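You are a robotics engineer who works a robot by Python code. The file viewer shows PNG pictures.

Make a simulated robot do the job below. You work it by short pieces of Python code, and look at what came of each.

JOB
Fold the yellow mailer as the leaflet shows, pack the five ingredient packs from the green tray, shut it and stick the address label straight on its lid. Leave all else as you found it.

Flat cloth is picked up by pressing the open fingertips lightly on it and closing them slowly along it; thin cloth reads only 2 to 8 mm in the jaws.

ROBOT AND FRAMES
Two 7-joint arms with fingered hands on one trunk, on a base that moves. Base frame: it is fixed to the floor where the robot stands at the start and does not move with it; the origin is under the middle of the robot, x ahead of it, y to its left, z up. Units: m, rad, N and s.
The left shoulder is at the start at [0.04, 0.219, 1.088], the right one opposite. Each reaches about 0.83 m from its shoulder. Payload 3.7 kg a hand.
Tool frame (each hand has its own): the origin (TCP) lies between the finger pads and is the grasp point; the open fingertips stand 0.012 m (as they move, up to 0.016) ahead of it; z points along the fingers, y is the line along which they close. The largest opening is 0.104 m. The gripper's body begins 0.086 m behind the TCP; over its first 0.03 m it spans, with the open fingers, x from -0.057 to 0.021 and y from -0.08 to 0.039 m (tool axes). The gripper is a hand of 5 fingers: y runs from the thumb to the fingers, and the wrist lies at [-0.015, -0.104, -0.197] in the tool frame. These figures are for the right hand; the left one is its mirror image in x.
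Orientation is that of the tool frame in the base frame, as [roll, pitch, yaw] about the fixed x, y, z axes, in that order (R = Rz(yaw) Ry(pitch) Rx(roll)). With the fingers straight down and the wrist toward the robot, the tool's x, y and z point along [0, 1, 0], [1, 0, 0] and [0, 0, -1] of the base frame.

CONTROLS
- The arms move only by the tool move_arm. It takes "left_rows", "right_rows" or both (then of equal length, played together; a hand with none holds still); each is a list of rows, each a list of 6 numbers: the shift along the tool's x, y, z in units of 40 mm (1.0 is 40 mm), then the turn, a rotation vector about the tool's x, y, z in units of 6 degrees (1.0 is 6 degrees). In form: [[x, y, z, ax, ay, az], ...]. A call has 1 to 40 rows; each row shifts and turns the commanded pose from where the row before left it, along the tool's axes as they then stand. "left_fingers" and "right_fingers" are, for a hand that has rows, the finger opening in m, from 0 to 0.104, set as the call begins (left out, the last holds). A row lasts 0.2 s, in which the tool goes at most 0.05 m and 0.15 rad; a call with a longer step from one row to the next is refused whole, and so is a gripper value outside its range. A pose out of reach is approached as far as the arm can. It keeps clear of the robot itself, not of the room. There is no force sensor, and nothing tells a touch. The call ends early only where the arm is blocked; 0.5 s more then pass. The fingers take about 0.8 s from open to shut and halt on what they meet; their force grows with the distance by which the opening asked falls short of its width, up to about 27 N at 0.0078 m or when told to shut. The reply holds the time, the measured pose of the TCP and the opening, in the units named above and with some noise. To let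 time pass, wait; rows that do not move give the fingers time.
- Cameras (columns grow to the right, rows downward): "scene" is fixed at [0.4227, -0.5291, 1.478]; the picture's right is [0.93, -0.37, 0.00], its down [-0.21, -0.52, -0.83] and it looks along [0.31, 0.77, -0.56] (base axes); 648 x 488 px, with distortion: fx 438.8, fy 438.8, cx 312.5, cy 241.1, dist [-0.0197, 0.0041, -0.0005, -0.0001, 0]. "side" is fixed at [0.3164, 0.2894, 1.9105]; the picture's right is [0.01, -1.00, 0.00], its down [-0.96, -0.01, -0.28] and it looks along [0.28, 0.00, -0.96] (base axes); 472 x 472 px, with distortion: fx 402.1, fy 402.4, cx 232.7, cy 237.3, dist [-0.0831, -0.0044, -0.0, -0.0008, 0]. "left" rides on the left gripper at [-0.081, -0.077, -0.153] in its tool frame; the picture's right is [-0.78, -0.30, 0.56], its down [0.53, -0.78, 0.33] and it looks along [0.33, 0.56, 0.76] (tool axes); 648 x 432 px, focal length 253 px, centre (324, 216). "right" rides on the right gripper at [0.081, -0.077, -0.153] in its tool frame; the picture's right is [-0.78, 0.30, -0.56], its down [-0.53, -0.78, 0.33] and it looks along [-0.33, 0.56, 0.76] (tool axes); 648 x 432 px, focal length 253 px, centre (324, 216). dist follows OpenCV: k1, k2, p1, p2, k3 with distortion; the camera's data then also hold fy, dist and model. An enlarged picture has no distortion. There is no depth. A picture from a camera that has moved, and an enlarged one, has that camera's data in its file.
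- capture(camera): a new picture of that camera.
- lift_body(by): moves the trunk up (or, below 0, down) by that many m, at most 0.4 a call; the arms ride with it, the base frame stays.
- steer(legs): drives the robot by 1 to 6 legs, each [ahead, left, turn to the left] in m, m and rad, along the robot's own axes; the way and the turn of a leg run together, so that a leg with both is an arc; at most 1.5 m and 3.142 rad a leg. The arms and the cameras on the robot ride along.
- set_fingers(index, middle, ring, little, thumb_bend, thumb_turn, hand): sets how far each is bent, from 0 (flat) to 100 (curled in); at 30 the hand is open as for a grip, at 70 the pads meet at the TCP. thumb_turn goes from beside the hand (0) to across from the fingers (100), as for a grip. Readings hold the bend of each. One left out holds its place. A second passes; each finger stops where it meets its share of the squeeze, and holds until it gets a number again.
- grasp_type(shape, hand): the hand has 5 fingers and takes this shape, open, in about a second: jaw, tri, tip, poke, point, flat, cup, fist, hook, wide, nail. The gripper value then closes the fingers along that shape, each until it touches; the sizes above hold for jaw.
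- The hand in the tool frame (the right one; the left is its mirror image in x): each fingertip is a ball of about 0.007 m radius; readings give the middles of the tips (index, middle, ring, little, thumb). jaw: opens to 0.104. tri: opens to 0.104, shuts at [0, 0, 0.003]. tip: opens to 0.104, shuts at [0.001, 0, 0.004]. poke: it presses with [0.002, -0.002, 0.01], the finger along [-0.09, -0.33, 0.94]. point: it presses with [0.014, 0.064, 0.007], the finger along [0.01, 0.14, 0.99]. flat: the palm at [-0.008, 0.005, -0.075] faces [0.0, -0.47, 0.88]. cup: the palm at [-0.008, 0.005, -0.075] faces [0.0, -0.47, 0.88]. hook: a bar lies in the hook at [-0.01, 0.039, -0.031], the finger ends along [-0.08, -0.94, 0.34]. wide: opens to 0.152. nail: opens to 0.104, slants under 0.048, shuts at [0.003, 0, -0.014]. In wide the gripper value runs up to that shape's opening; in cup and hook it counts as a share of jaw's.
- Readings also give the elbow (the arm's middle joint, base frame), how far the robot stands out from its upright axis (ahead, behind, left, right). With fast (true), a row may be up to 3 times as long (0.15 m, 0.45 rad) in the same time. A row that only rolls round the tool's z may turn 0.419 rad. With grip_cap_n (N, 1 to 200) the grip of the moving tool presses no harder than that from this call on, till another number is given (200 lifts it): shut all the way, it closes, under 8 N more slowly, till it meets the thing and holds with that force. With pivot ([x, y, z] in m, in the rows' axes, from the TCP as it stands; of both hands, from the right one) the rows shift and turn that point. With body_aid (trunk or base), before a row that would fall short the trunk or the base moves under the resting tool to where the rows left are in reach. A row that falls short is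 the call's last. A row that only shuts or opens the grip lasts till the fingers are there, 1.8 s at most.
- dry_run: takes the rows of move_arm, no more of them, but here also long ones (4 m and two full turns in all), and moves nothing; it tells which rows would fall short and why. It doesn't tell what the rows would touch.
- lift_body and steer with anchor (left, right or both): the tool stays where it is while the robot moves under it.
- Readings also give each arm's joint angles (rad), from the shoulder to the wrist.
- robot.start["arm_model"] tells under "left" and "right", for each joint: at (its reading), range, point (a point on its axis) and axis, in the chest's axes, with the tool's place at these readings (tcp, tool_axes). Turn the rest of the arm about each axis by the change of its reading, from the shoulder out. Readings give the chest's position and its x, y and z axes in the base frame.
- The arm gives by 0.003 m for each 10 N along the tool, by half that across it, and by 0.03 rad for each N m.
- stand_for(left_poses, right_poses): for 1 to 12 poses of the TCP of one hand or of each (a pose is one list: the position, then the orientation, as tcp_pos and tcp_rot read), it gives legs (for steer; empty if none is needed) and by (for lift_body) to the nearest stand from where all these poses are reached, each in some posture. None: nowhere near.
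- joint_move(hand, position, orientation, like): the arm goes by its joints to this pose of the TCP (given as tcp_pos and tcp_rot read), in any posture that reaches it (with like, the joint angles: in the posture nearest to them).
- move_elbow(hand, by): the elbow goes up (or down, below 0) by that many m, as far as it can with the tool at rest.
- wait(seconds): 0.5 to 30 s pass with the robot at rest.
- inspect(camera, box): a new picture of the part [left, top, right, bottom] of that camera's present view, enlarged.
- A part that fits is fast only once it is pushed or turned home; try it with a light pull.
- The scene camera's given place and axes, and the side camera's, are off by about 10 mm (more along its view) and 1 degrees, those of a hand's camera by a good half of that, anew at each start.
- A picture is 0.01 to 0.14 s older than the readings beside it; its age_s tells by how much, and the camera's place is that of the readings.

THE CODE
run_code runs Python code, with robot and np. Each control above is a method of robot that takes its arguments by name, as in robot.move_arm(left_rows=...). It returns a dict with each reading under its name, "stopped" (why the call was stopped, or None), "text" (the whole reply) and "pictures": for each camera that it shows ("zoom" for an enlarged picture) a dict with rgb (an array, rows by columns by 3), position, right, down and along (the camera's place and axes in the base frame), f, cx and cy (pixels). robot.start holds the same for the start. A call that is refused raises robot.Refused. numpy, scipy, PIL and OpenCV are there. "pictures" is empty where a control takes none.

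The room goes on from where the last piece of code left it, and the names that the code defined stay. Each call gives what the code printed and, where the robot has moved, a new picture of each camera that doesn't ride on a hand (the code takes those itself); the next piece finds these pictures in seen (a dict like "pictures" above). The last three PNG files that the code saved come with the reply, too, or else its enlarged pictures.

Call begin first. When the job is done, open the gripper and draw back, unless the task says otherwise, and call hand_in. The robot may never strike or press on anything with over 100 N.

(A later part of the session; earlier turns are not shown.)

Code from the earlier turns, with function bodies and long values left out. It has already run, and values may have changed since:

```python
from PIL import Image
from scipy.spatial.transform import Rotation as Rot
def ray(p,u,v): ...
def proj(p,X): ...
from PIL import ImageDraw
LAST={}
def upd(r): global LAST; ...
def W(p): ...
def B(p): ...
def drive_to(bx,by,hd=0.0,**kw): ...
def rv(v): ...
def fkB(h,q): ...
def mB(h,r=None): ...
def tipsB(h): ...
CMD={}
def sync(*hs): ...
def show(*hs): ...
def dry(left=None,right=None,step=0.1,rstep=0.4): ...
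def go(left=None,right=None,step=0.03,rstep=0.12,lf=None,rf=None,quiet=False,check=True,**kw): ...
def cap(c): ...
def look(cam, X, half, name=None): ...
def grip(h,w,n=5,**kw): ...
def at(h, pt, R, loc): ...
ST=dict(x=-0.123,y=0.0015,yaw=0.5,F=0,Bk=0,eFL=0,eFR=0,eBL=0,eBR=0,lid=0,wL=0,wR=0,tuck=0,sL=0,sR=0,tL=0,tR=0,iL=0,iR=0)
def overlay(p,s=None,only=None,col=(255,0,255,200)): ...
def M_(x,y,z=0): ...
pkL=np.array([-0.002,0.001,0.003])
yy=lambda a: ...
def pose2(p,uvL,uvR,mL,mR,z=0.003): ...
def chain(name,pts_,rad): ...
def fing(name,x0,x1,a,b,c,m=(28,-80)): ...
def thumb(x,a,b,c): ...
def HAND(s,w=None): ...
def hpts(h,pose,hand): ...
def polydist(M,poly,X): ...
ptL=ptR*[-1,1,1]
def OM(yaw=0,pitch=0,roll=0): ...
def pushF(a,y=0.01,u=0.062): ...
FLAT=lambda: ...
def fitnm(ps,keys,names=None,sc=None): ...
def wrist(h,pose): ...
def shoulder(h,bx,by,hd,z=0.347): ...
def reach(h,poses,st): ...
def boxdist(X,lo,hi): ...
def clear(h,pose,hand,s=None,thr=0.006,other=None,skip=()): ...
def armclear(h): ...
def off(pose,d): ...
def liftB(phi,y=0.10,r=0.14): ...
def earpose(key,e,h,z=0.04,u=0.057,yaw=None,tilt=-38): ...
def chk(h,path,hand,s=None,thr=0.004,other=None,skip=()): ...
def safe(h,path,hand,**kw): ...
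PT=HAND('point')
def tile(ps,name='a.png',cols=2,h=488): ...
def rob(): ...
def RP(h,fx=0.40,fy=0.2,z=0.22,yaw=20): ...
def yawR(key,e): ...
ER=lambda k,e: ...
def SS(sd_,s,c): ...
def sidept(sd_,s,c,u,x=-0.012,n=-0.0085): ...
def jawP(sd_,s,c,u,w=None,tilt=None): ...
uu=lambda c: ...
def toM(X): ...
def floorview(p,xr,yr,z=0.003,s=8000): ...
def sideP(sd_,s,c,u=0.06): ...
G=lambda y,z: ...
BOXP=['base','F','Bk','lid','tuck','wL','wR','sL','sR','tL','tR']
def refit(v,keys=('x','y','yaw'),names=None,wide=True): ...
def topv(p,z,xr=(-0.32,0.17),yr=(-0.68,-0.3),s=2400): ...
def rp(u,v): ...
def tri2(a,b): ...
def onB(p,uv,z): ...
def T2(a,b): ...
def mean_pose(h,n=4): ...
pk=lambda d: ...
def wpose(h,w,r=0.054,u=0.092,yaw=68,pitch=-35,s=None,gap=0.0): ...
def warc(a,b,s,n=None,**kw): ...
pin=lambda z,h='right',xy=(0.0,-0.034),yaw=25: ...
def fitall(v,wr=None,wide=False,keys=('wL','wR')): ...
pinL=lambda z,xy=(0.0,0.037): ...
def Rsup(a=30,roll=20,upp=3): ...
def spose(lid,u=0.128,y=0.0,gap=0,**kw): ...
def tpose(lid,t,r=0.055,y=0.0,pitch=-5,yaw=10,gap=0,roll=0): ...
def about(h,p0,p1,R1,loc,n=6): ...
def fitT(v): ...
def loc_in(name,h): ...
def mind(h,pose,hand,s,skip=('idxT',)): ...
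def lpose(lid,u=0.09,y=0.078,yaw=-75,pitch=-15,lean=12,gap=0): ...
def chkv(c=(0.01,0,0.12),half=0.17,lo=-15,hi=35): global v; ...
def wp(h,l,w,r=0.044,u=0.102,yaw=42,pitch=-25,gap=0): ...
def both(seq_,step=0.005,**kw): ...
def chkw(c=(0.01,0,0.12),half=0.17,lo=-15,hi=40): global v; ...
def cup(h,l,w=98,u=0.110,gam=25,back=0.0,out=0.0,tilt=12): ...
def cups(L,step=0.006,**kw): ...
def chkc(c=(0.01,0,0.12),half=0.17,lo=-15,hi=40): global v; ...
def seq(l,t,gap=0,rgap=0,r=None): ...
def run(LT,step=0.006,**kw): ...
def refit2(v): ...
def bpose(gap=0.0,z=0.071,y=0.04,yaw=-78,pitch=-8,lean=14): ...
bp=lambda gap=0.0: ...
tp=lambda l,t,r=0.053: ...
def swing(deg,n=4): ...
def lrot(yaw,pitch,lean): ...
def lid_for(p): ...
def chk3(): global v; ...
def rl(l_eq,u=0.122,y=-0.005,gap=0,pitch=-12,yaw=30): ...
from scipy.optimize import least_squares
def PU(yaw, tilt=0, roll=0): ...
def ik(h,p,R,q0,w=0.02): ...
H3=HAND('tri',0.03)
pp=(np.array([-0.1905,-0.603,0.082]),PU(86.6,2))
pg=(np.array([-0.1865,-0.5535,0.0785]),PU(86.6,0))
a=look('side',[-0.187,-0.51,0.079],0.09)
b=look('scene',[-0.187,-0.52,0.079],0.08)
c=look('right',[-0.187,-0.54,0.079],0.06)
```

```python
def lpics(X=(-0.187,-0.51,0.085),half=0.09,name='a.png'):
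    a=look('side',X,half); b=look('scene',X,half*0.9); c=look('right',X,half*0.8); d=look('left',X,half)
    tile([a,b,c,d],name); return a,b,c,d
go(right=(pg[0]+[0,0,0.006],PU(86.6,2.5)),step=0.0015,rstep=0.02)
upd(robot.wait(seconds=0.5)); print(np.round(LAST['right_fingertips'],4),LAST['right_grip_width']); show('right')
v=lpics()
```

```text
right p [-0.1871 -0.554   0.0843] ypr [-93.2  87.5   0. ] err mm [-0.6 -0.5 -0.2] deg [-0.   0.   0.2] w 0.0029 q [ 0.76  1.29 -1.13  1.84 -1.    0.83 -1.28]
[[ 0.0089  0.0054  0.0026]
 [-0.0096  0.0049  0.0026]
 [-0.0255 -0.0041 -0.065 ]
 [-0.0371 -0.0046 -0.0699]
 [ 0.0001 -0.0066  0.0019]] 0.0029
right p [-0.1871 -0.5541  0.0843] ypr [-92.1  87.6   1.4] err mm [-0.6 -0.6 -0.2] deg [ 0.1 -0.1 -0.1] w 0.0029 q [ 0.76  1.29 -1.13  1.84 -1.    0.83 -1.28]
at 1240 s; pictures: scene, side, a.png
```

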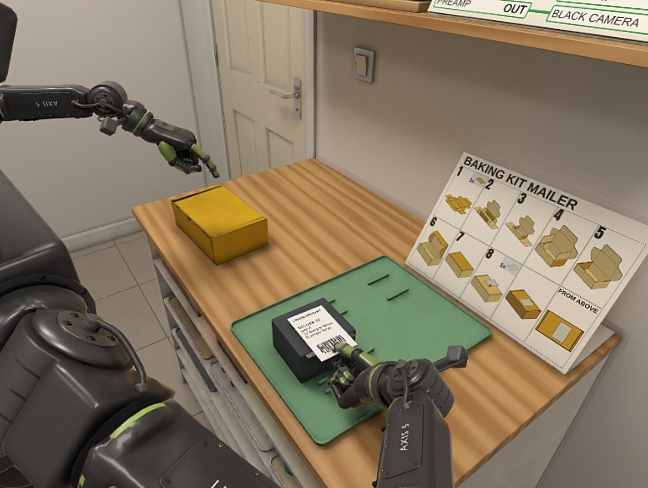

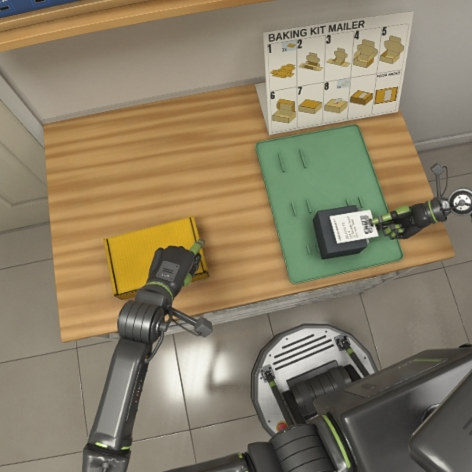

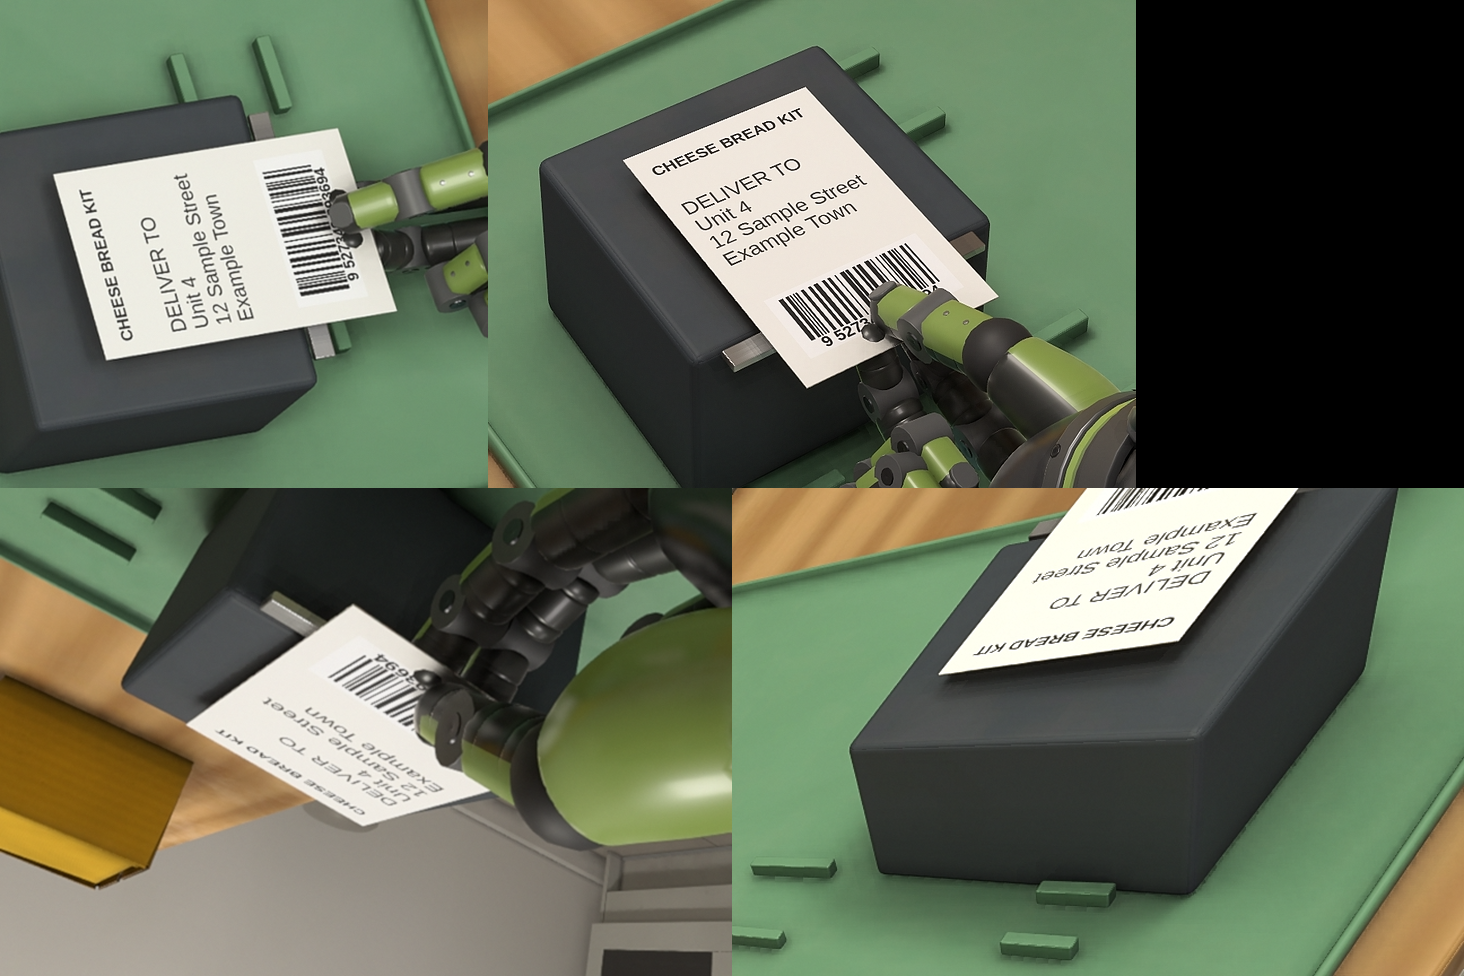

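```python
go(right=(pg[0]+[0,0,0.03],PU(86.6,2.5)),step=0.005,rstep=0.02)
upd(robot.wait(seconds=0.5)); 
c1=cap('right'); 
upd(robot.wait(seconds=3)); c2=cap('right')
print(np.round(LAST['right_fingertips'],4),LAST['right_grip_width']); show('right')
v=lpics((-0.187,-0.51,0.11))
tile([c1,c2],'b.png')
```

```text
right p [-0.1867 -0.5534  0.1094] ypr [-93.4  87.5  -0. ] err mm [-0.2  0.1  0.9] deg [ 0. -0. -0.] w 0.0029 q [ 0.8   1.31 -1.1   1.88 -1.    0.86 -1.22]
[[ 0.0089  0.0054  0.0026]
 [-0.0096  0.0049  0.0026]
 [-0.0255 -0.0041 -0.065 ]
 [-0.0371 -0.0046 -0.0699]
 [ 0.0001 -0.0066  0.0019]] 0.0029
right p [-0.1868 -0.5532  0.1092] ypr [-92.   87.6   1.4] err mm [-0.3  0.3  0.7] deg [ 0.1 -0.1  0.1] w 0.0029 q [ 0.8   1.31 -1.1   1.88 -1.    0.86 -1.22]
at 1245 s; pictures: scene, side, a.png, b.png
```

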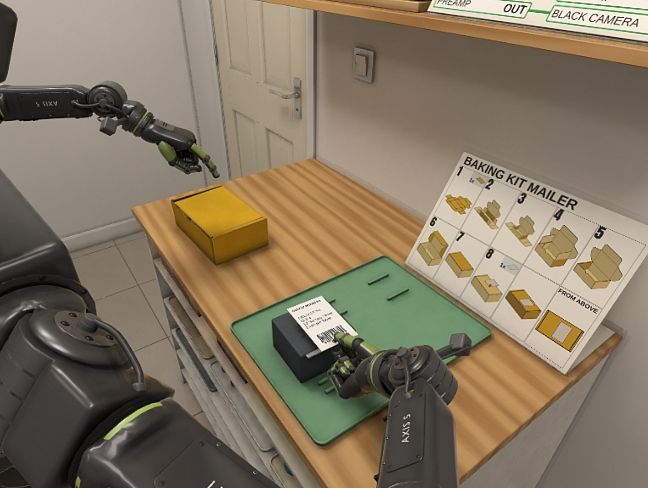

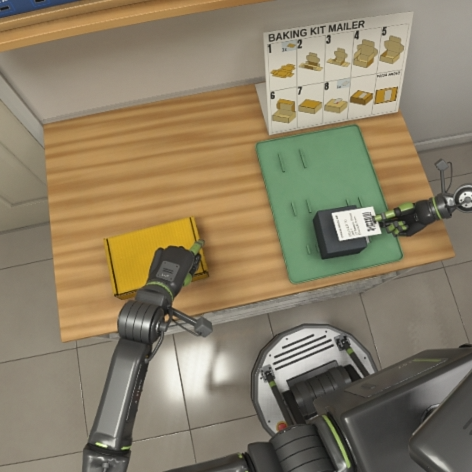

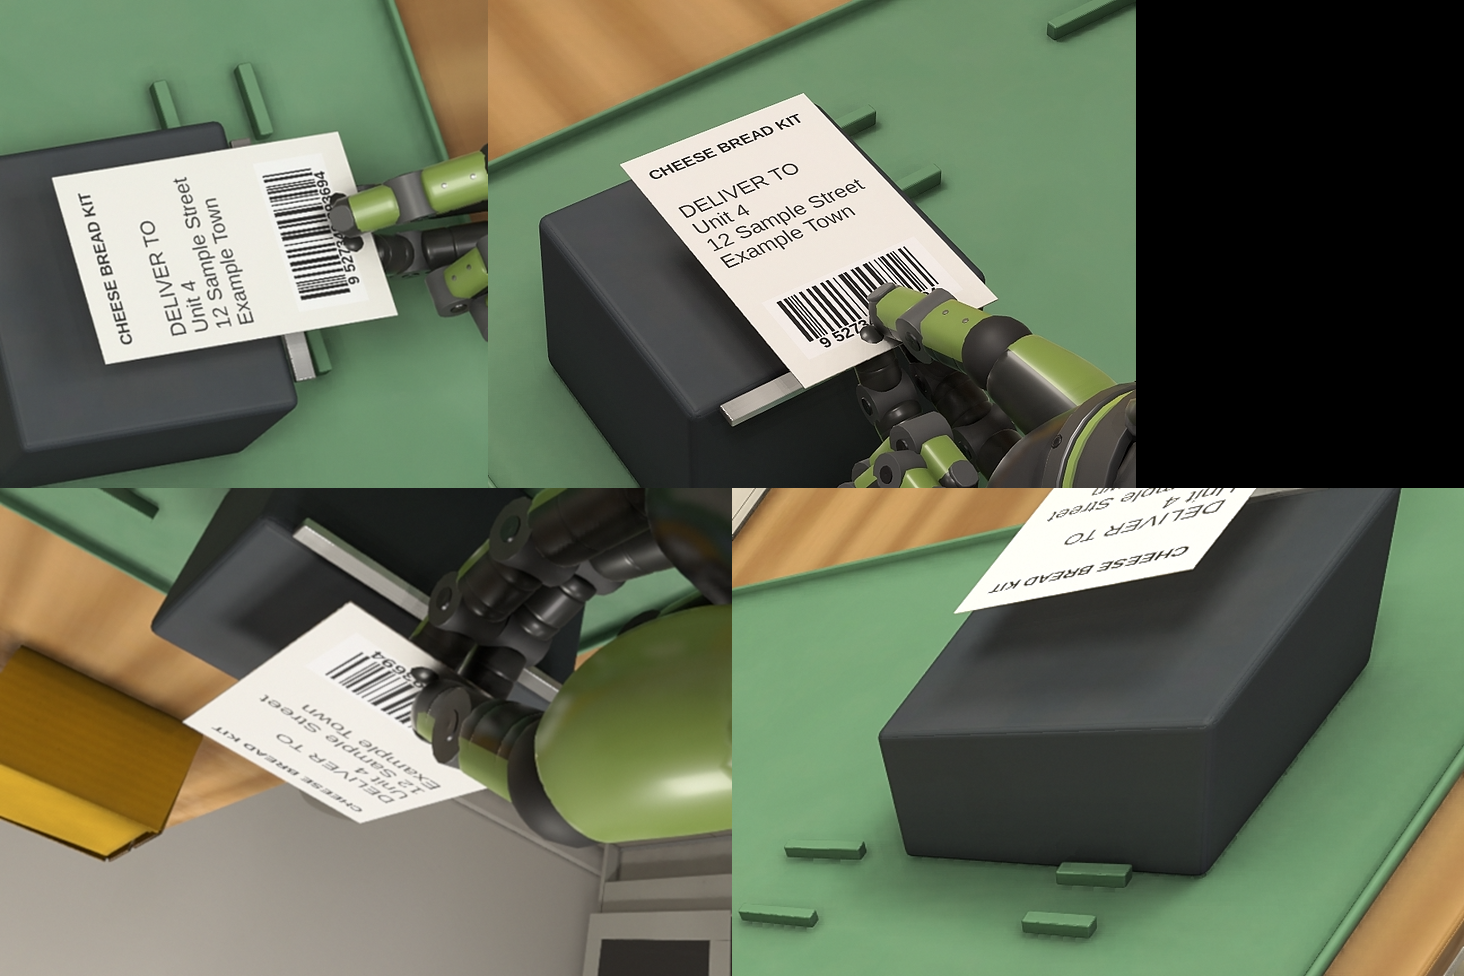

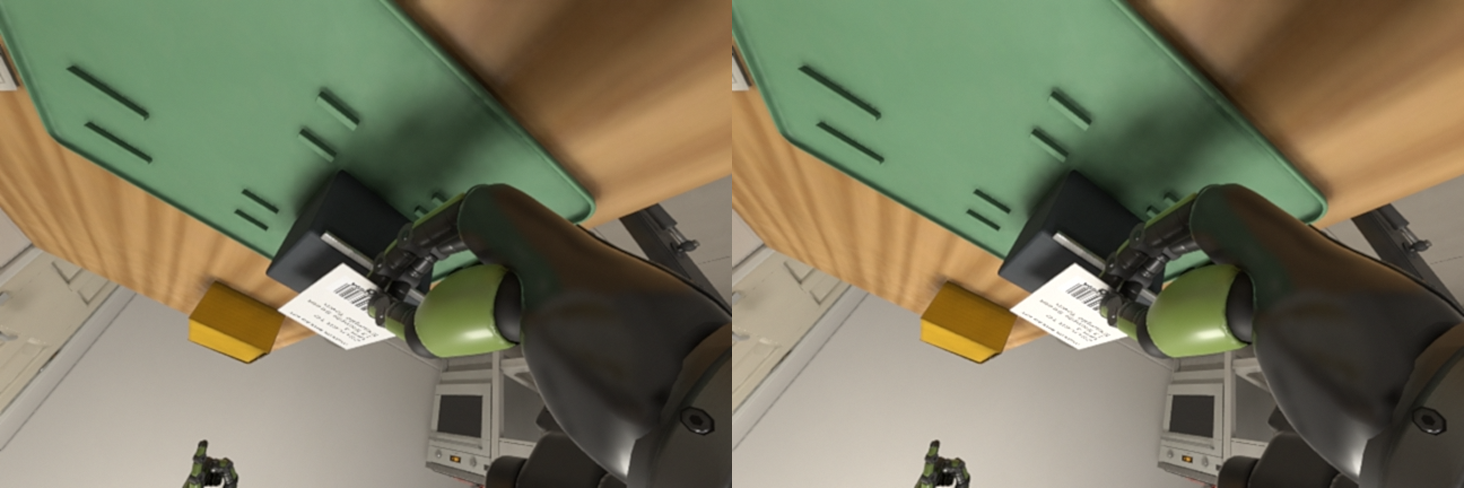

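```python
LL,LW=0.1145,0.076
# label frame: x toward top of text, y to the text's left, z up
LCOR={'A':(LL/2,LW/2),'B':(LL/2,-LW/2),'C':(-LL/2,-LW/2),'D':(-LL/2,LW/2)}
def lab_fit(obs,c0,R0_,free_size=False):
    def f(x):
        c=c0+x[:3]; R=rv(x[3:6])@R0_; s=(1+x[6],1+x[7]) if free_size else (1,1); r=[]
        for p,k,u,v in obs:
            X=c+R@np.array([LCOR[k][0]*s[0],LCOR[k][1]*s[1],0]); o,d=ray(p,u,v); e=W(X)-o; r+=list((e-d*(e@d))*1000)
        return np.r_[r,x[6:]*0.01]
    r=least_squares(f,np.zeros(8)); x=r.x
    print('res mm',np.linalg.norm(r.fun[:-2].reshape(-1,3),axis=1).round(1),'size',LL*(1+x[6]),LW*(1+x[7]))
    return c0+x[:3],rv(x[3:6])@R0_
def sc(p,u,v):
    k=p['rgb'].shape[0]/488; return (u*k,v*k)
a,b,c,d=v
obs=[(a,k,*sc(a,*uv)) for k,uv in dict(A=(105,364),B=(52,178),C=(338,132),D=(397,316)).items()]
obs+=[(b,k,*sc(b,*uv)) for k,uv in dict(A=(133,164),B=(316,94),C=(510,300),D=(316,388)).items()]
obs+=[(c,k,*sc(c,*uv)) for k,uv in dict(B=(183,232),C=(348,113),A=(359,334)).items()]
obs+=[(d,k,*sc(d,*uv)) for k,uv in dict(B=(222,124),A=(463,80)).items()]
Rz=lambda a:Rot.from_euler('z',a,degrees=True).as_matrix()
cL,RL=lab_fit(obs,np.array([-0.185,-0.5,0.11]),Rz(86.6),True)
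print(cL,Rot.from_matrix(RL).as_euler('xyz',degrees=True))
pH,RH=CMD['right']; LABLOC=(RH.T@(cL-pH),RH.T@RL); print(LABLOC, Rot.from_matrix(PU(0)@LABLOC[1]).as_euler('xyz',degrees=True))
```

```text
res mm [0.4 0.2 0.1 0.5 1.3 1.  0.6 0.5 1.2 0.5 1.5 0.7 1.5] size 0.11428252286513839 0.07598920578403333
[-0.1858 -0.5033  0.1099] [ 2.821  -2.3512 87.4311]
(array([-0.0023, -0.0036,  0.05  ]), array([[-0.0145, -0.9987,  0.0498],
       [-0.0846, -0.0484, -0.9952],
       [ 0.9963, -0.0186, -0.0837]])) [ 2.7847 -4.851   0.8334]
at 1245 s; pictures: none, as the robot has not moved
```

```python
path=[(np.array([-0.187,-0.553,0.19]),PU(86.6,5)),(np.array([-0.16,-0.53,0.2]),PU(60,10)),(np.array([-0.13,-0.50,0.2]),PU(30,15)),(np.array([-0.13,-0.47,0.2]),PU(10,20))]
dry(right=path)
go(right=path,step=0.015,rstep=0.06)
armclear('right'); print(np.round(LAST['right_fingertips'],4),LAST['right_grip_width'])
c=cap('right'); tile([c,cap('left')],'a.png')
```

```text
every row is in reach
right fingertips at the last pose, as now bent (base frame): [[0.692, 0.025, 1.013], [0.685, 0.041, 1.014], [0.623, 0.031, 1.046], [0.614, 0.04, 1.048], [0.692, 0.034, 1.025]]
right p [-0.1299 -0.4694  0.2011] ypr [-169.5   70.     0.7] err mm [0.1 0.6 1.1] deg [-0.2 -0.  -0.2] w 0.0043 q [ 1.28  0.65 -1.19  2.18 -2.24  1.76  1.31]
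right elbow [-0.283 -0.763  0.283] wrist [-0.279 -0.482  0.367] {}
[[ 0.008   0.0047  0.0014]
 [-0.0095  0.0047  0.0021]
 [-0.0255 -0.0041 -0.065 ]
 [-0.0371 -0.0046 -0.0699]
 [ 0.0001 -0.0066  0.0019]] 0.0043
at 1252 s; pictures: scene, side, a.png
```

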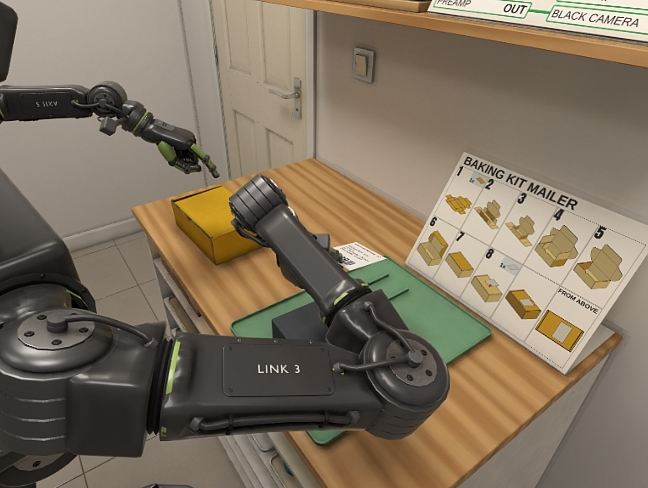

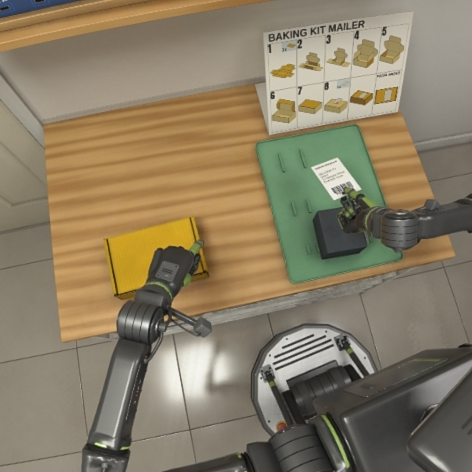

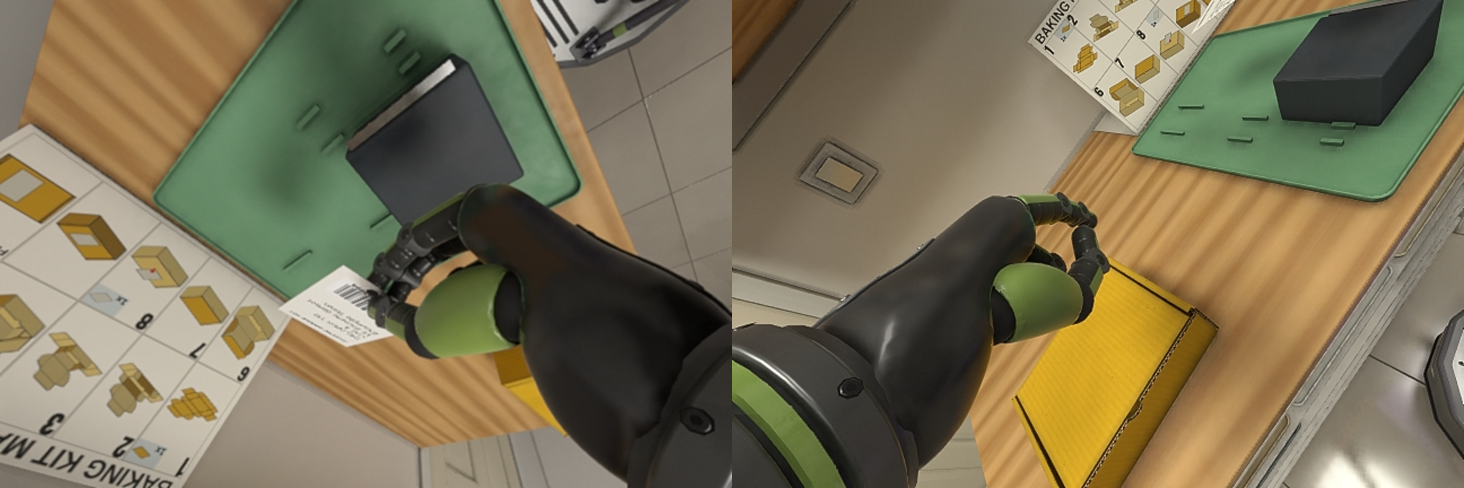

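```python
drive_to(-0.645,-0.03,np.radians(3.5)); upd(robot.wait(seconds=0.5)); sync(); show(); armclear('right'); armclear('left')
print(np.round(LAST['right_fingertips'],4),LAST['right_grip_width'])
tile([cap('right'),cap('left'),look('side',M_(0,-0.05,0.08),0.2),look('scene',M_(0,-0.05,0.08),0.2)],'a.png')
```

```text
robot at [-0.6474 -0.0376] 3.3838129327214457
left p [-0.2104  0.2799  0.2305] ypr [-34.9 -10.2   0. ] err mm [0. 0. 0.] deg [0. 0. 0.] w 0.096 q [ 2.61  1.37 -2.53  2.04 -1.29  0.73  3.01]
right p [-0.1448 -0.133   0.2009] ypr [-174.9   69.9    0.7] err mm [0. 0. 0.] deg [0. 0. 0.] w 0.002 q [ 1.28  0.65 -1.19  2.18 -2.24  1.76  1.31]
right elbow [-0.324 -0.413  0.283] wrist [-0.294 -0.133  0.367] {}
left elbow [-0.578  0.497  0.409] wrist [-0.314  0.368  0.407] {}
[[ 0.0083  0.0046  0.0027]
 [-0.0085  0.0051  0.0015]
 [-0.0255 -0.0041 -0.065 ]
 [-0.0371 -0.0046 -0.0699]
 [ 0.0001 -0.0066  0.0019]] 0.002
at 1256 s; pictures: scene, side, a.png
```

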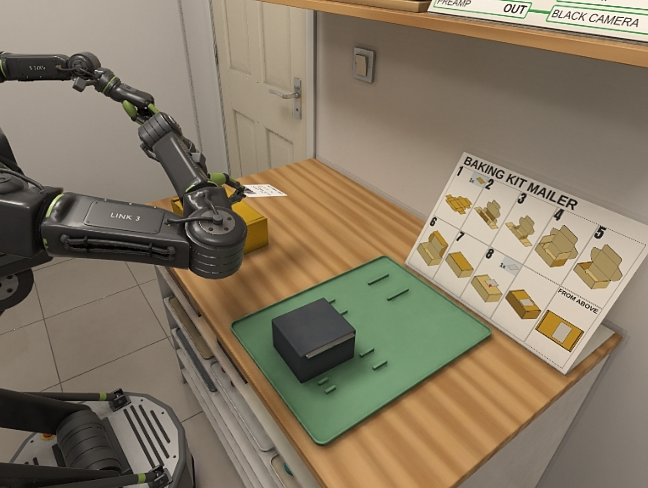

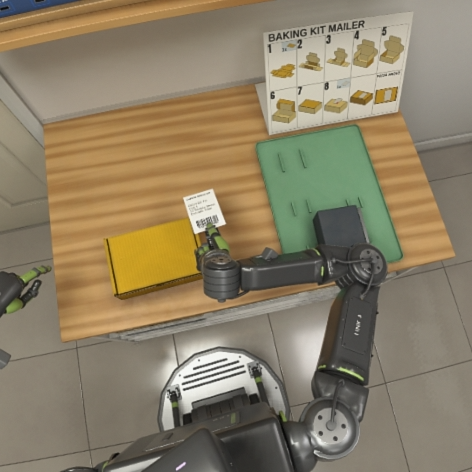

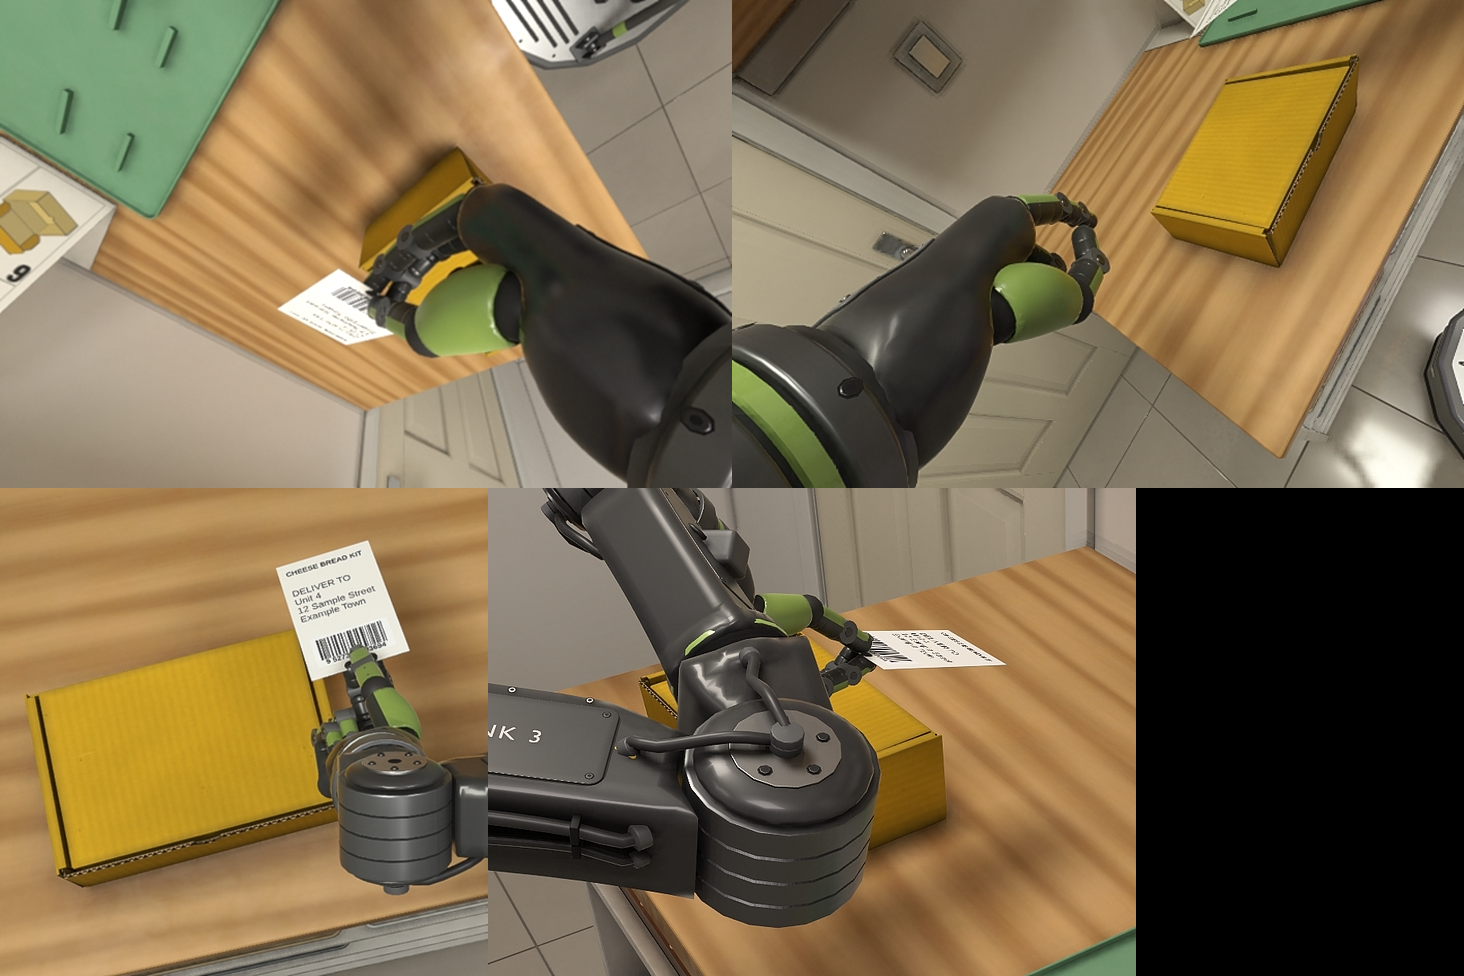

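```python
print(ST); print(ptL,pkL)
def lidz(x): return 0.0825+0.0015+(x-0.076)*(0.0825-0.074)/0.149
def labpose(alpha,gap=0.0,y=-0.020,xfar=LL/2):
    # label pose with its far edge 'gap' over the lid, at angle alpha to the lid
    R=Rz(ST['yaw'])@Rot.from_euler('y',alpha-3.3,degrees=True).as_matrix()
    far=M_(xfar,y,lidz(xfar)+gap)
    return far-R@np.array([LL/2,0,0]),R
def hand_for(lp):
    R=lp[1]@LABLOC[1].T; return lp[0]-R@LABLOC[0],R
qr=np.array(LAST['right_joint angles'])
for al in (18,20,22,24):
    P=hand_for(labpose(al)); qq,e=ik('right',P[0],P[1],qr)
    print(al,toM(P[0]).round(4),clear('right',P,HAND('tri',0.0),thr=0.012),qq.round(2),round(e,3),fkB('right',qq)[2][3].round(2))
ql=np.array(LAST['left_joint angles'])
for yaw,pit in [(-90,-25),(-75,-20),(-75,-30),(-60,-20),(-60,-30)]:
    PL=at('left',M_(0.05,-0.02,0.094),OM(yaw,pit),ptL)
    for seed in (ql,np.array([1.2,0.9,-1.0,1.5,1.5,-0.8,0.0]),np.array([1.2,0.9,-1.0,1.5,-1.5,0.8,0.0])):
        qq,e=ik('left',PL[0],PL[1],seed); print(yaw,pit,qq.round(2),round(e,3),fkB('left',qq)[2][3].round(2))
    print('   ',clear('left',PL,PT,thr=0.03,other=(hand_for(labpose(22)),HAND('tri',0.02))))
```

```text
{'x': -0.14344237946675525, 'y': 0.021633490316676964, 'yaw': 2.728067193642247, 'F': 88.88464530141347, 'Bk': 90, 'eFL': 90, 'eFR': 90, 'eBL': 90, 'eBR': 90, 'lid': np.float64(93.3), 'wL': 89, 'wR': 89, 'tuck': 90, 'sL': 90, 'sR': 90, 'tL': 90, 'tR': 90, 'iL': 90, 'iR': 90}
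[-0.014   0.062   0.0005] [-0.002  0.001  0.003]
18 [-0.0465 -0.0216  0.1109] mid1/F:-5 mid1/lid:4 mid1/tuck:4 ring1/F:6 idx1/F:8 [ 1.16  0.18 -1.46  1.97 -2.53  1.86  1.58] 0.0 [-0.3  -0.27  0.23]
20 [-0.0455 -0.0216  0.1145] mid1/F:-1 mid1/lid:9 mid1/tuck:9 ring1/F:10 [ 1.17  0.18 -1.43  1.96 -2.48  1.86  1.57] 0.0 [-0.29 -0.27  0.23]
22 [-0.0443 -0.0216  0.118 ] mid1/F:4 [ 1.19  0.18 -1.41  1.94 -2.43  1.87  1.55] 0.0 [-0.29 -0.27  0.24]
24 [-0.043  -0.0216  0.1216] mid1/F:8 [ 1.2   0.18 -1.39  1.92 -2.38  1.87  1.54] 0.0 [-0.29 -0.27  0.24]
-90 -25 [ 1.34  0.5  -1.65  0.95 -0.47  1.04  1.53] 0.001 [-0.34  0.34  0.28]
-90 -25 [ 1.    0.39 -0.84  0.95  1.92 -1.3  -1.37] 0.001 [-0.36  0.31  0.2 ]
-90 -25 [ 1.13  0.47 -1.18  0.95 -0.92  1.17  1.7 ] 0.0 [-0.35  0.33  0.24]
    idxT/lid:5 mid2/Bk:5 mid2/lid:5 th2/lid:7 ring2/Bk:13 ring2/lid:13 idxT/Bk:20 th1/Bk:25 lit2/Bk:28 lit2/lid:28
-75 -20 [ 1.4   0.67 -1.73  1.37 -0.69  0.62  1.92] 0.001 [-0.37  0.38  0.31]
-75 -20 [ 0.96  0.59 -0.97  1.37  1.78 -0.96 -0.93] 0.001 [-0.39  0.36  0.2 ]
-75 -20 [ 1.21  0.67 -1.4   1.37 -1.02  0.74  2.09] 0.001 [-0.38  0.38  0.26]
    idxT/lid:5 mid2/lid:12 th2/lid:13 ring2/lid:14 ring2/Bk:15 idxT/Bk:20 mid2/Bk:20 lit2/Bk:23 lit2/lid:23
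-75 -30 [ 1.21  0.69 -1.54  1.32 -0.55  0.64  1.67] 0.001 [-0.38  0.39  0.26]
-75 -30 [ 0.81  0.55 -0.81  1.32  1.88 -0.94 -1.14] 0.001 [-0.41  0.35  0.17]
-75 -30 [ 1.08  0.68 -1.32  1.32 -0.79  0.71  1.81] 0.001 [-0.39  0.38  0.23]
    mid2/lid:1 ring2/lid:2 ring2/Bk:3 th2/lid:3 idxT/lid:5 lit2/Bk:10 lit2/lid:10 mid1/Bk:13 idxT/Bk:20 th0/iL:27 th0/tL:27 th0/wL:27
-60 -20 [ 1.54  0.74 -1.95  1.65 -1.1   0.21  2.54] 0.001 [-0.38  0.4   0.34]
-60 -20 [ 0.98  0.73 -1.14  1.65  1.48 -0.65 -0.4 ] 0.0 [-0.41  0.4   0.22]
-60 -20 [ 1.7   0.68 -2.2   1.65 -0.17  0.11  1.74] 0.001 [-0.37  0.39  0.37]
    idxT/lid:5 mid2/lid:13 th2/lid:14 ring2/lid:16 idxT/Bk:20 ring1/Bk:23 lit2/lid:24 lit1/Bk:27 mid1/Bk:29
-60 -30 [ 1.53  0.75 -2.08  1.71 -1.57 -0.11  2.99] 0.15 [-0.38  0.4   0.33]
-60 -30 [ 0.8   0.72 -1.    1.63  1.64 -0.53 -0.68] 0.001 [-0.44  0.39  0.19]
-60 -30 [ 1.35  0.79 -1.81  1.63 -0.32  0.15  1.64] 0.001 [-0.4   0.41  0.3 ]
    mid2/lid:2 ring2/lid:3 th2/lid:4 idxT/lid:5 lit2/lid:11 lit1/Bk:17 ring1/Bk:17 idxT/Bk:20 mid1/Bk:24
at 1256 s; pictures: none, as the robot has not moved
```

```python
def lp_(x,y,z,yaw=-75,pit=-12): return at('left',M_(x,y,z),OM(yaw,pit),ptL)
Ph=hand_for(labpose(23,0.025))
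mid=(np.array([Ph[0][0],Ph[0][1]-0.03,0.19]),Ph[1])
safe('right',[mid,Ph],HAND('tri',0.0),step=0.012,rstep=0.05)
Lw=lp_(0.05,0.08,0.14)
safe('left',[lp_(0.02,0.15,0.19,-60),Lw],PT,other=(Ph,HAND('tri',0.0)),step=0.025)
upd(robot.wait(seconds=0.5)); armclear('right'); armclear('left')
def lv(X=None,half=0.1,name='a.png'):
    X=M_(0.0,-0.02,0.1) if X is None else X
    v=[look('side',X,half*1.5),look('scene',X,half),look('right',X,half*0.8),look('left',X,half)]
    tile(v,name); return v
v=lv()
```

```text
right p [-0.1863 -0.0006  0.1447] ypr [-170.3   65.6    7.4] err mm [-0.3  1.3 -0.1] deg [-0.1 -0.3  0.1] w 0.0014 q [ 1.48  0.2  -1.61  1.96 -2.16  1.69  1.72]
left p [-0.1024  0.1671  0.1268] ypr [-72.4 -12.   -0.1] err mm [ 0.1  1.1 -0.8] deg [ 0.   0.1 -0.2] w 0.096 q [ 1.68  0.8  -1.94  1.36 -0.6   0.82  1.91]
right elbow [-0.271 -0.275  0.328] wrist [-0.324  0.014  0.321] {}
left elbow [-0.39   0.416  0.377] wrist [-0.13   0.306  0.3  ] {}
at 1262 s; pictures: scene, side, a.png
```

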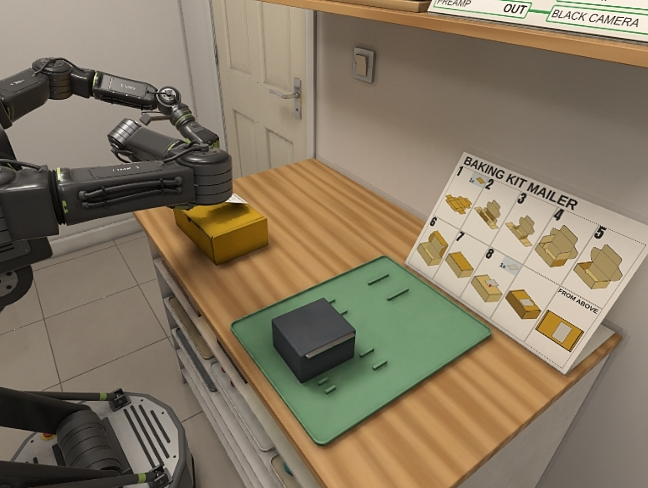

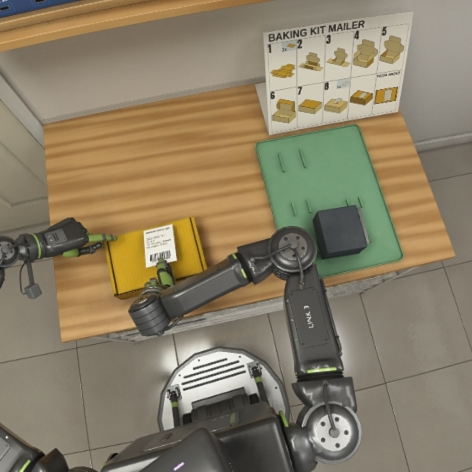

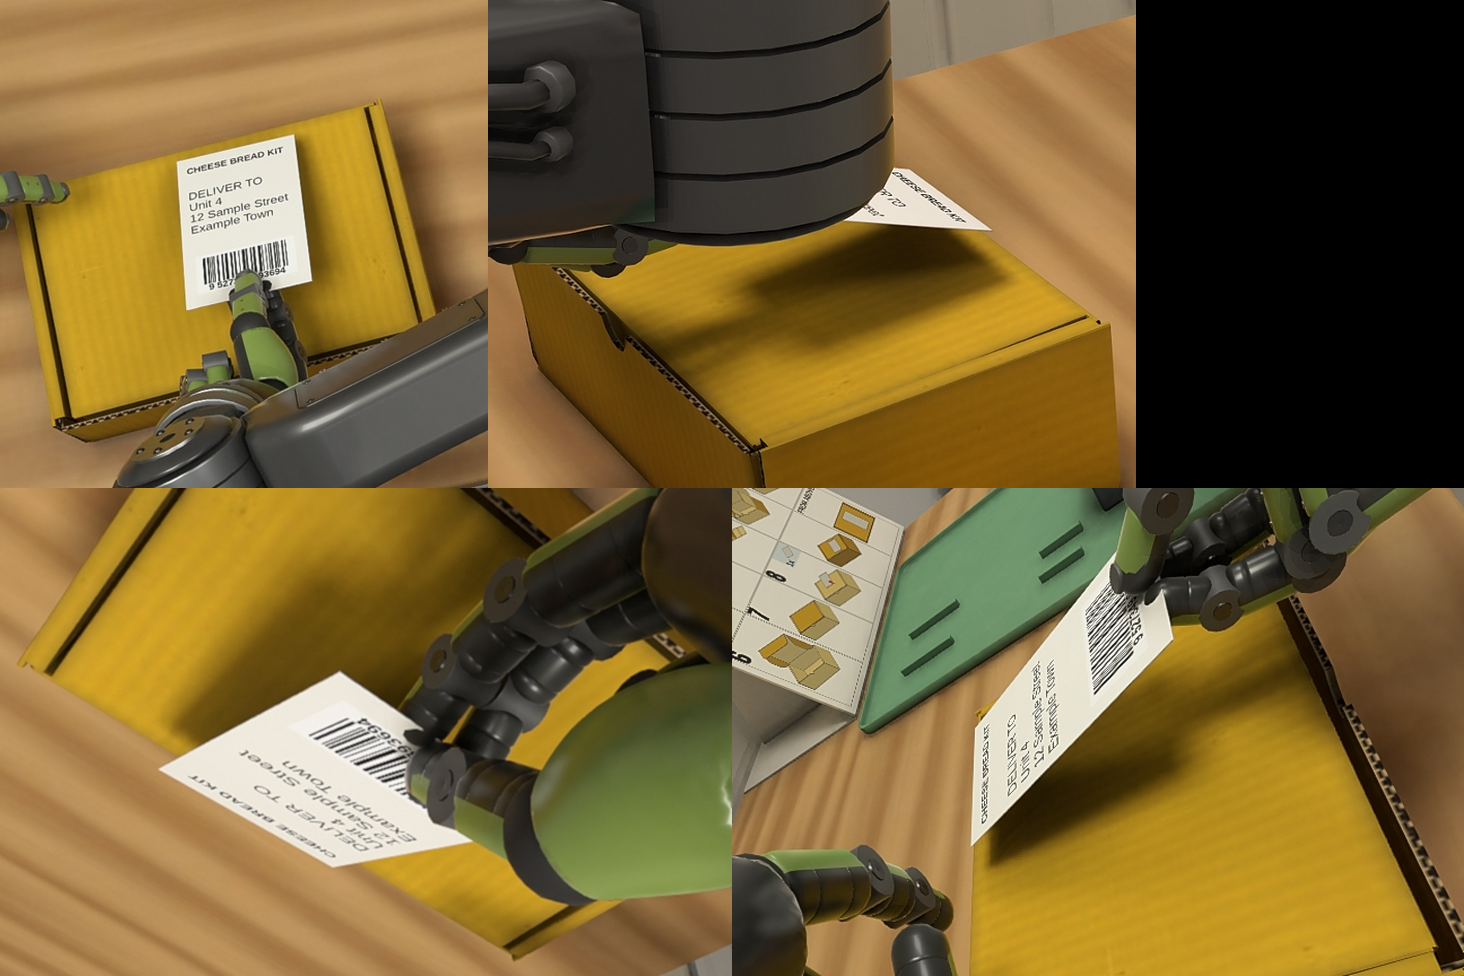

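```python
a,b,c,d=v
obs=[(a,k,*sc(a,*uv)) for k,uv in dict(A=(177,162),B=(295,134),C=(312,281),D=(187,310)).items()]
obs+=[(b,'B',*sc(b,503,231))]
obs+=[(c,k,*sc(c,*uv)) for k,uv in dict(B=(159,281),C=(339,183),A=(332,379)).items()]
obs+=[(d,k,*sc(d,*uv)) for k,uv in dict(A=(239,359),D=(441,151),B=(244,241)).items()]
l0=labpose(23,0.025)
cL,RL=lab_fit(obs,*l0)
def labrep(c,R):
    print('centre M',toM(c).round(4),'rpy in M',Rot.from_matrix(Rz(-ST['yaw'])@R).as_euler('xyz',degrees=True).round(2))
    print({k:np.r_[toM(c+R@[*u,0])[:2],toM(c+R@[*u,0])[2]-lidz(toM(c+R@[*u,0])[0])].round(4) for k,u in LCOR.items()})
labrep(*l0); labrep(cL,RL)
def labdraw(p,lp,base=None):
    im=Image.fromarray(p['rgb'] if base is None else base); dr=ImageDraw.Draw(im,'RGBA')
    X=np.array([lp[0]+lp[1]@[*LCOR[k],0] for k in 'ABCDA']); dr.line([tuple(x) for x in proj(p,W(X))],fill=(255,0,0,200),width=1); return np.array(im)
tile([{'rgb':labdraw(p,(cL,RL),overlay(p,only=['lid','F','sL','sR','tL','tR']))} for p in v],'a.png')
print(BOXP)
```

```text
res mm [0.3 1.1 0.9 1.  0.6 0.8 0.9 0.8 0.8 0.3 0.9] size 0.1145 0.076
centre M [ 0.0034 -0.02    0.1272] rpy in M [ 0.  19.7 -0. ]
{'A': array([0.0573, 0.018 , 0.025 ]), 'B': array([ 0.0573, -0.058 ,  0.025 ]), 'C': array([-0.0505, -0.058 ,  0.0697]), 'D': array([-0.0505,  0.018 ,  0.0697])}
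centre M [ 0.0079 -0.0234  0.124 ] rpy in M [-3.38 20.99 -4.22]
{'A': array([0.0632, 0.0105, 0.0181]), 'B': array([ 0.0592, -0.0653,  0.0225]), 'C': array([-0.0474, -0.0574,  0.0697]), 'D': array([-0.0434,  0.0184,  0.0652])}
['base', 'F', 'Bk', 'lid', 'tuck', 'wL', 'wR', 'sL', 'sR', 'tL', 'tR']
at 1262 s; pictures: a.png
```

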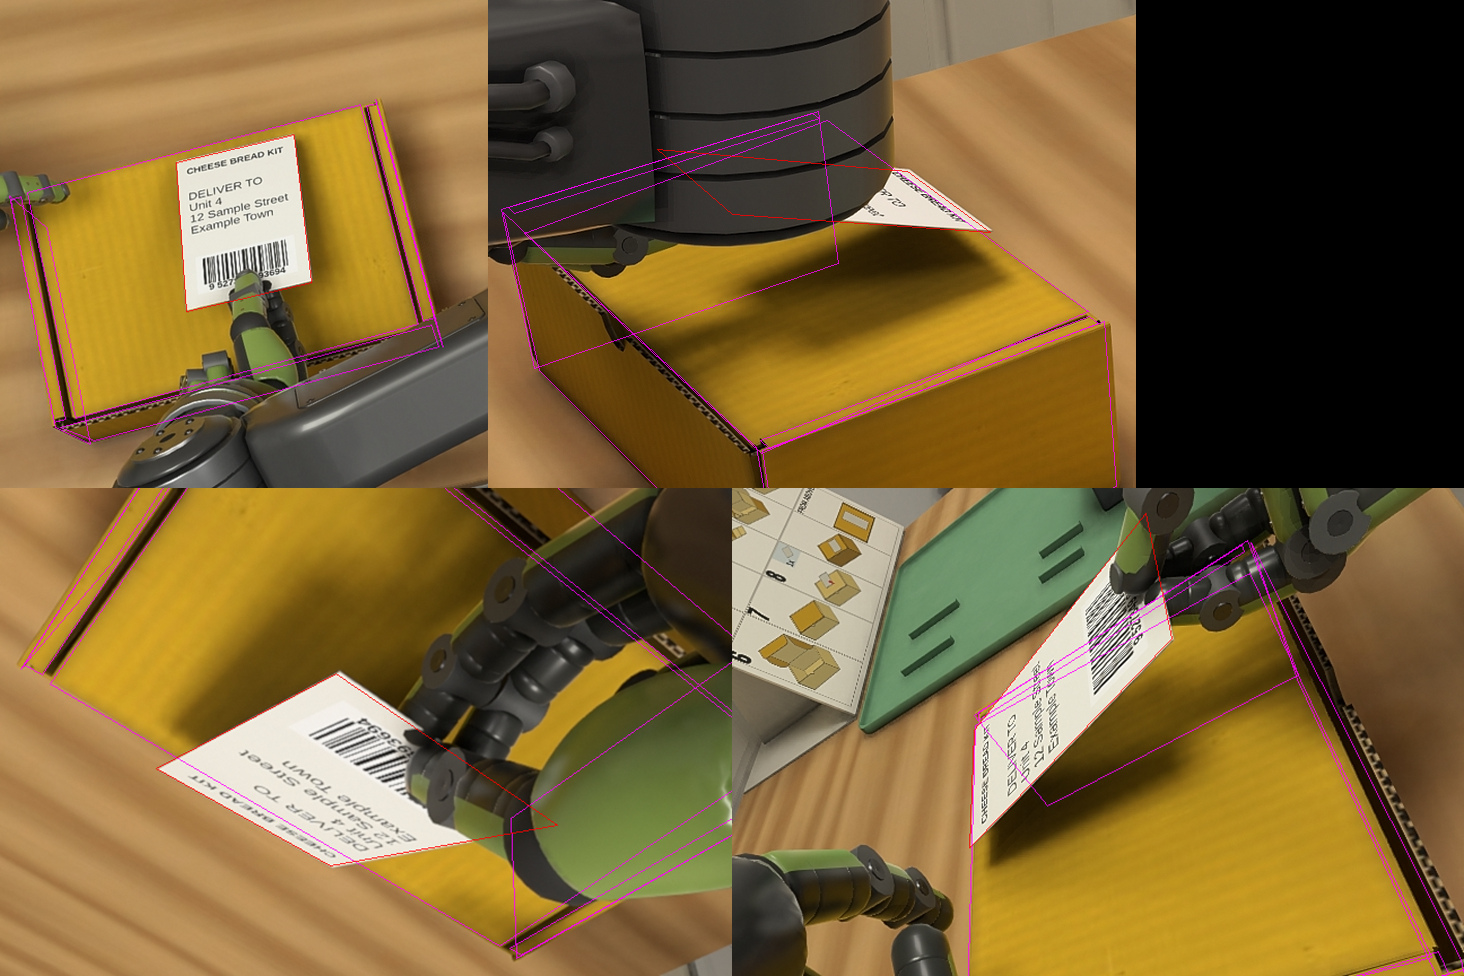

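```python
pH,RH=mB('right'); LABLOC=(RH.T@(cL-pH),RH.T@RL); print(LABLOC[0].round(4),Rot.from_matrix(PU(0)@LABLOC[1]).as_euler('xyz',degrees=True))
P1=hand_for(labpose(22,0.004))
print(clear('right',P1,HAND('tri',0.0),thr=0.012))
Lh=lp_(0.05,-0.02,0.115)
print(clear('left',Lh,PT,thr=0.02,other=(P1,HAND('tri',0.02))))
go(right=[hand_for(labpose(22,0.015)),P1],left=[lp_(0.05,0.02,0.135),Lh],step=0.015,rstep=0.04)
v=lv(M_(0.0,-0.02,0.095))
```

```text
[ 0.002  -0.0024  0.0556] [ 1.2774 -3.1738 -3.1865]
mid1/F:10

left p [-0.0988  0.065   0.1011] ypr [-72.3 -11.8  -0.1] err mm [-1.1 -1.1 -1.5] deg [ 0.1  0.2 -0. ] w 0.096 q [ 1.65  0.61 -1.99  1.4  -0.65  0.6   2.06]
right p [-0.1923 -0.0013  0.1227] ypr [-173.2   68.2    0.3] err mm [-0.4  0.4 -1.1] deg [-0.1 -0.1  0.4] w 0.0005 q [ 1.43  0.24 -1.66  2.03 -2.29  1.62  1.74]
at 1264 s; pictures: scene, side, a.png
```

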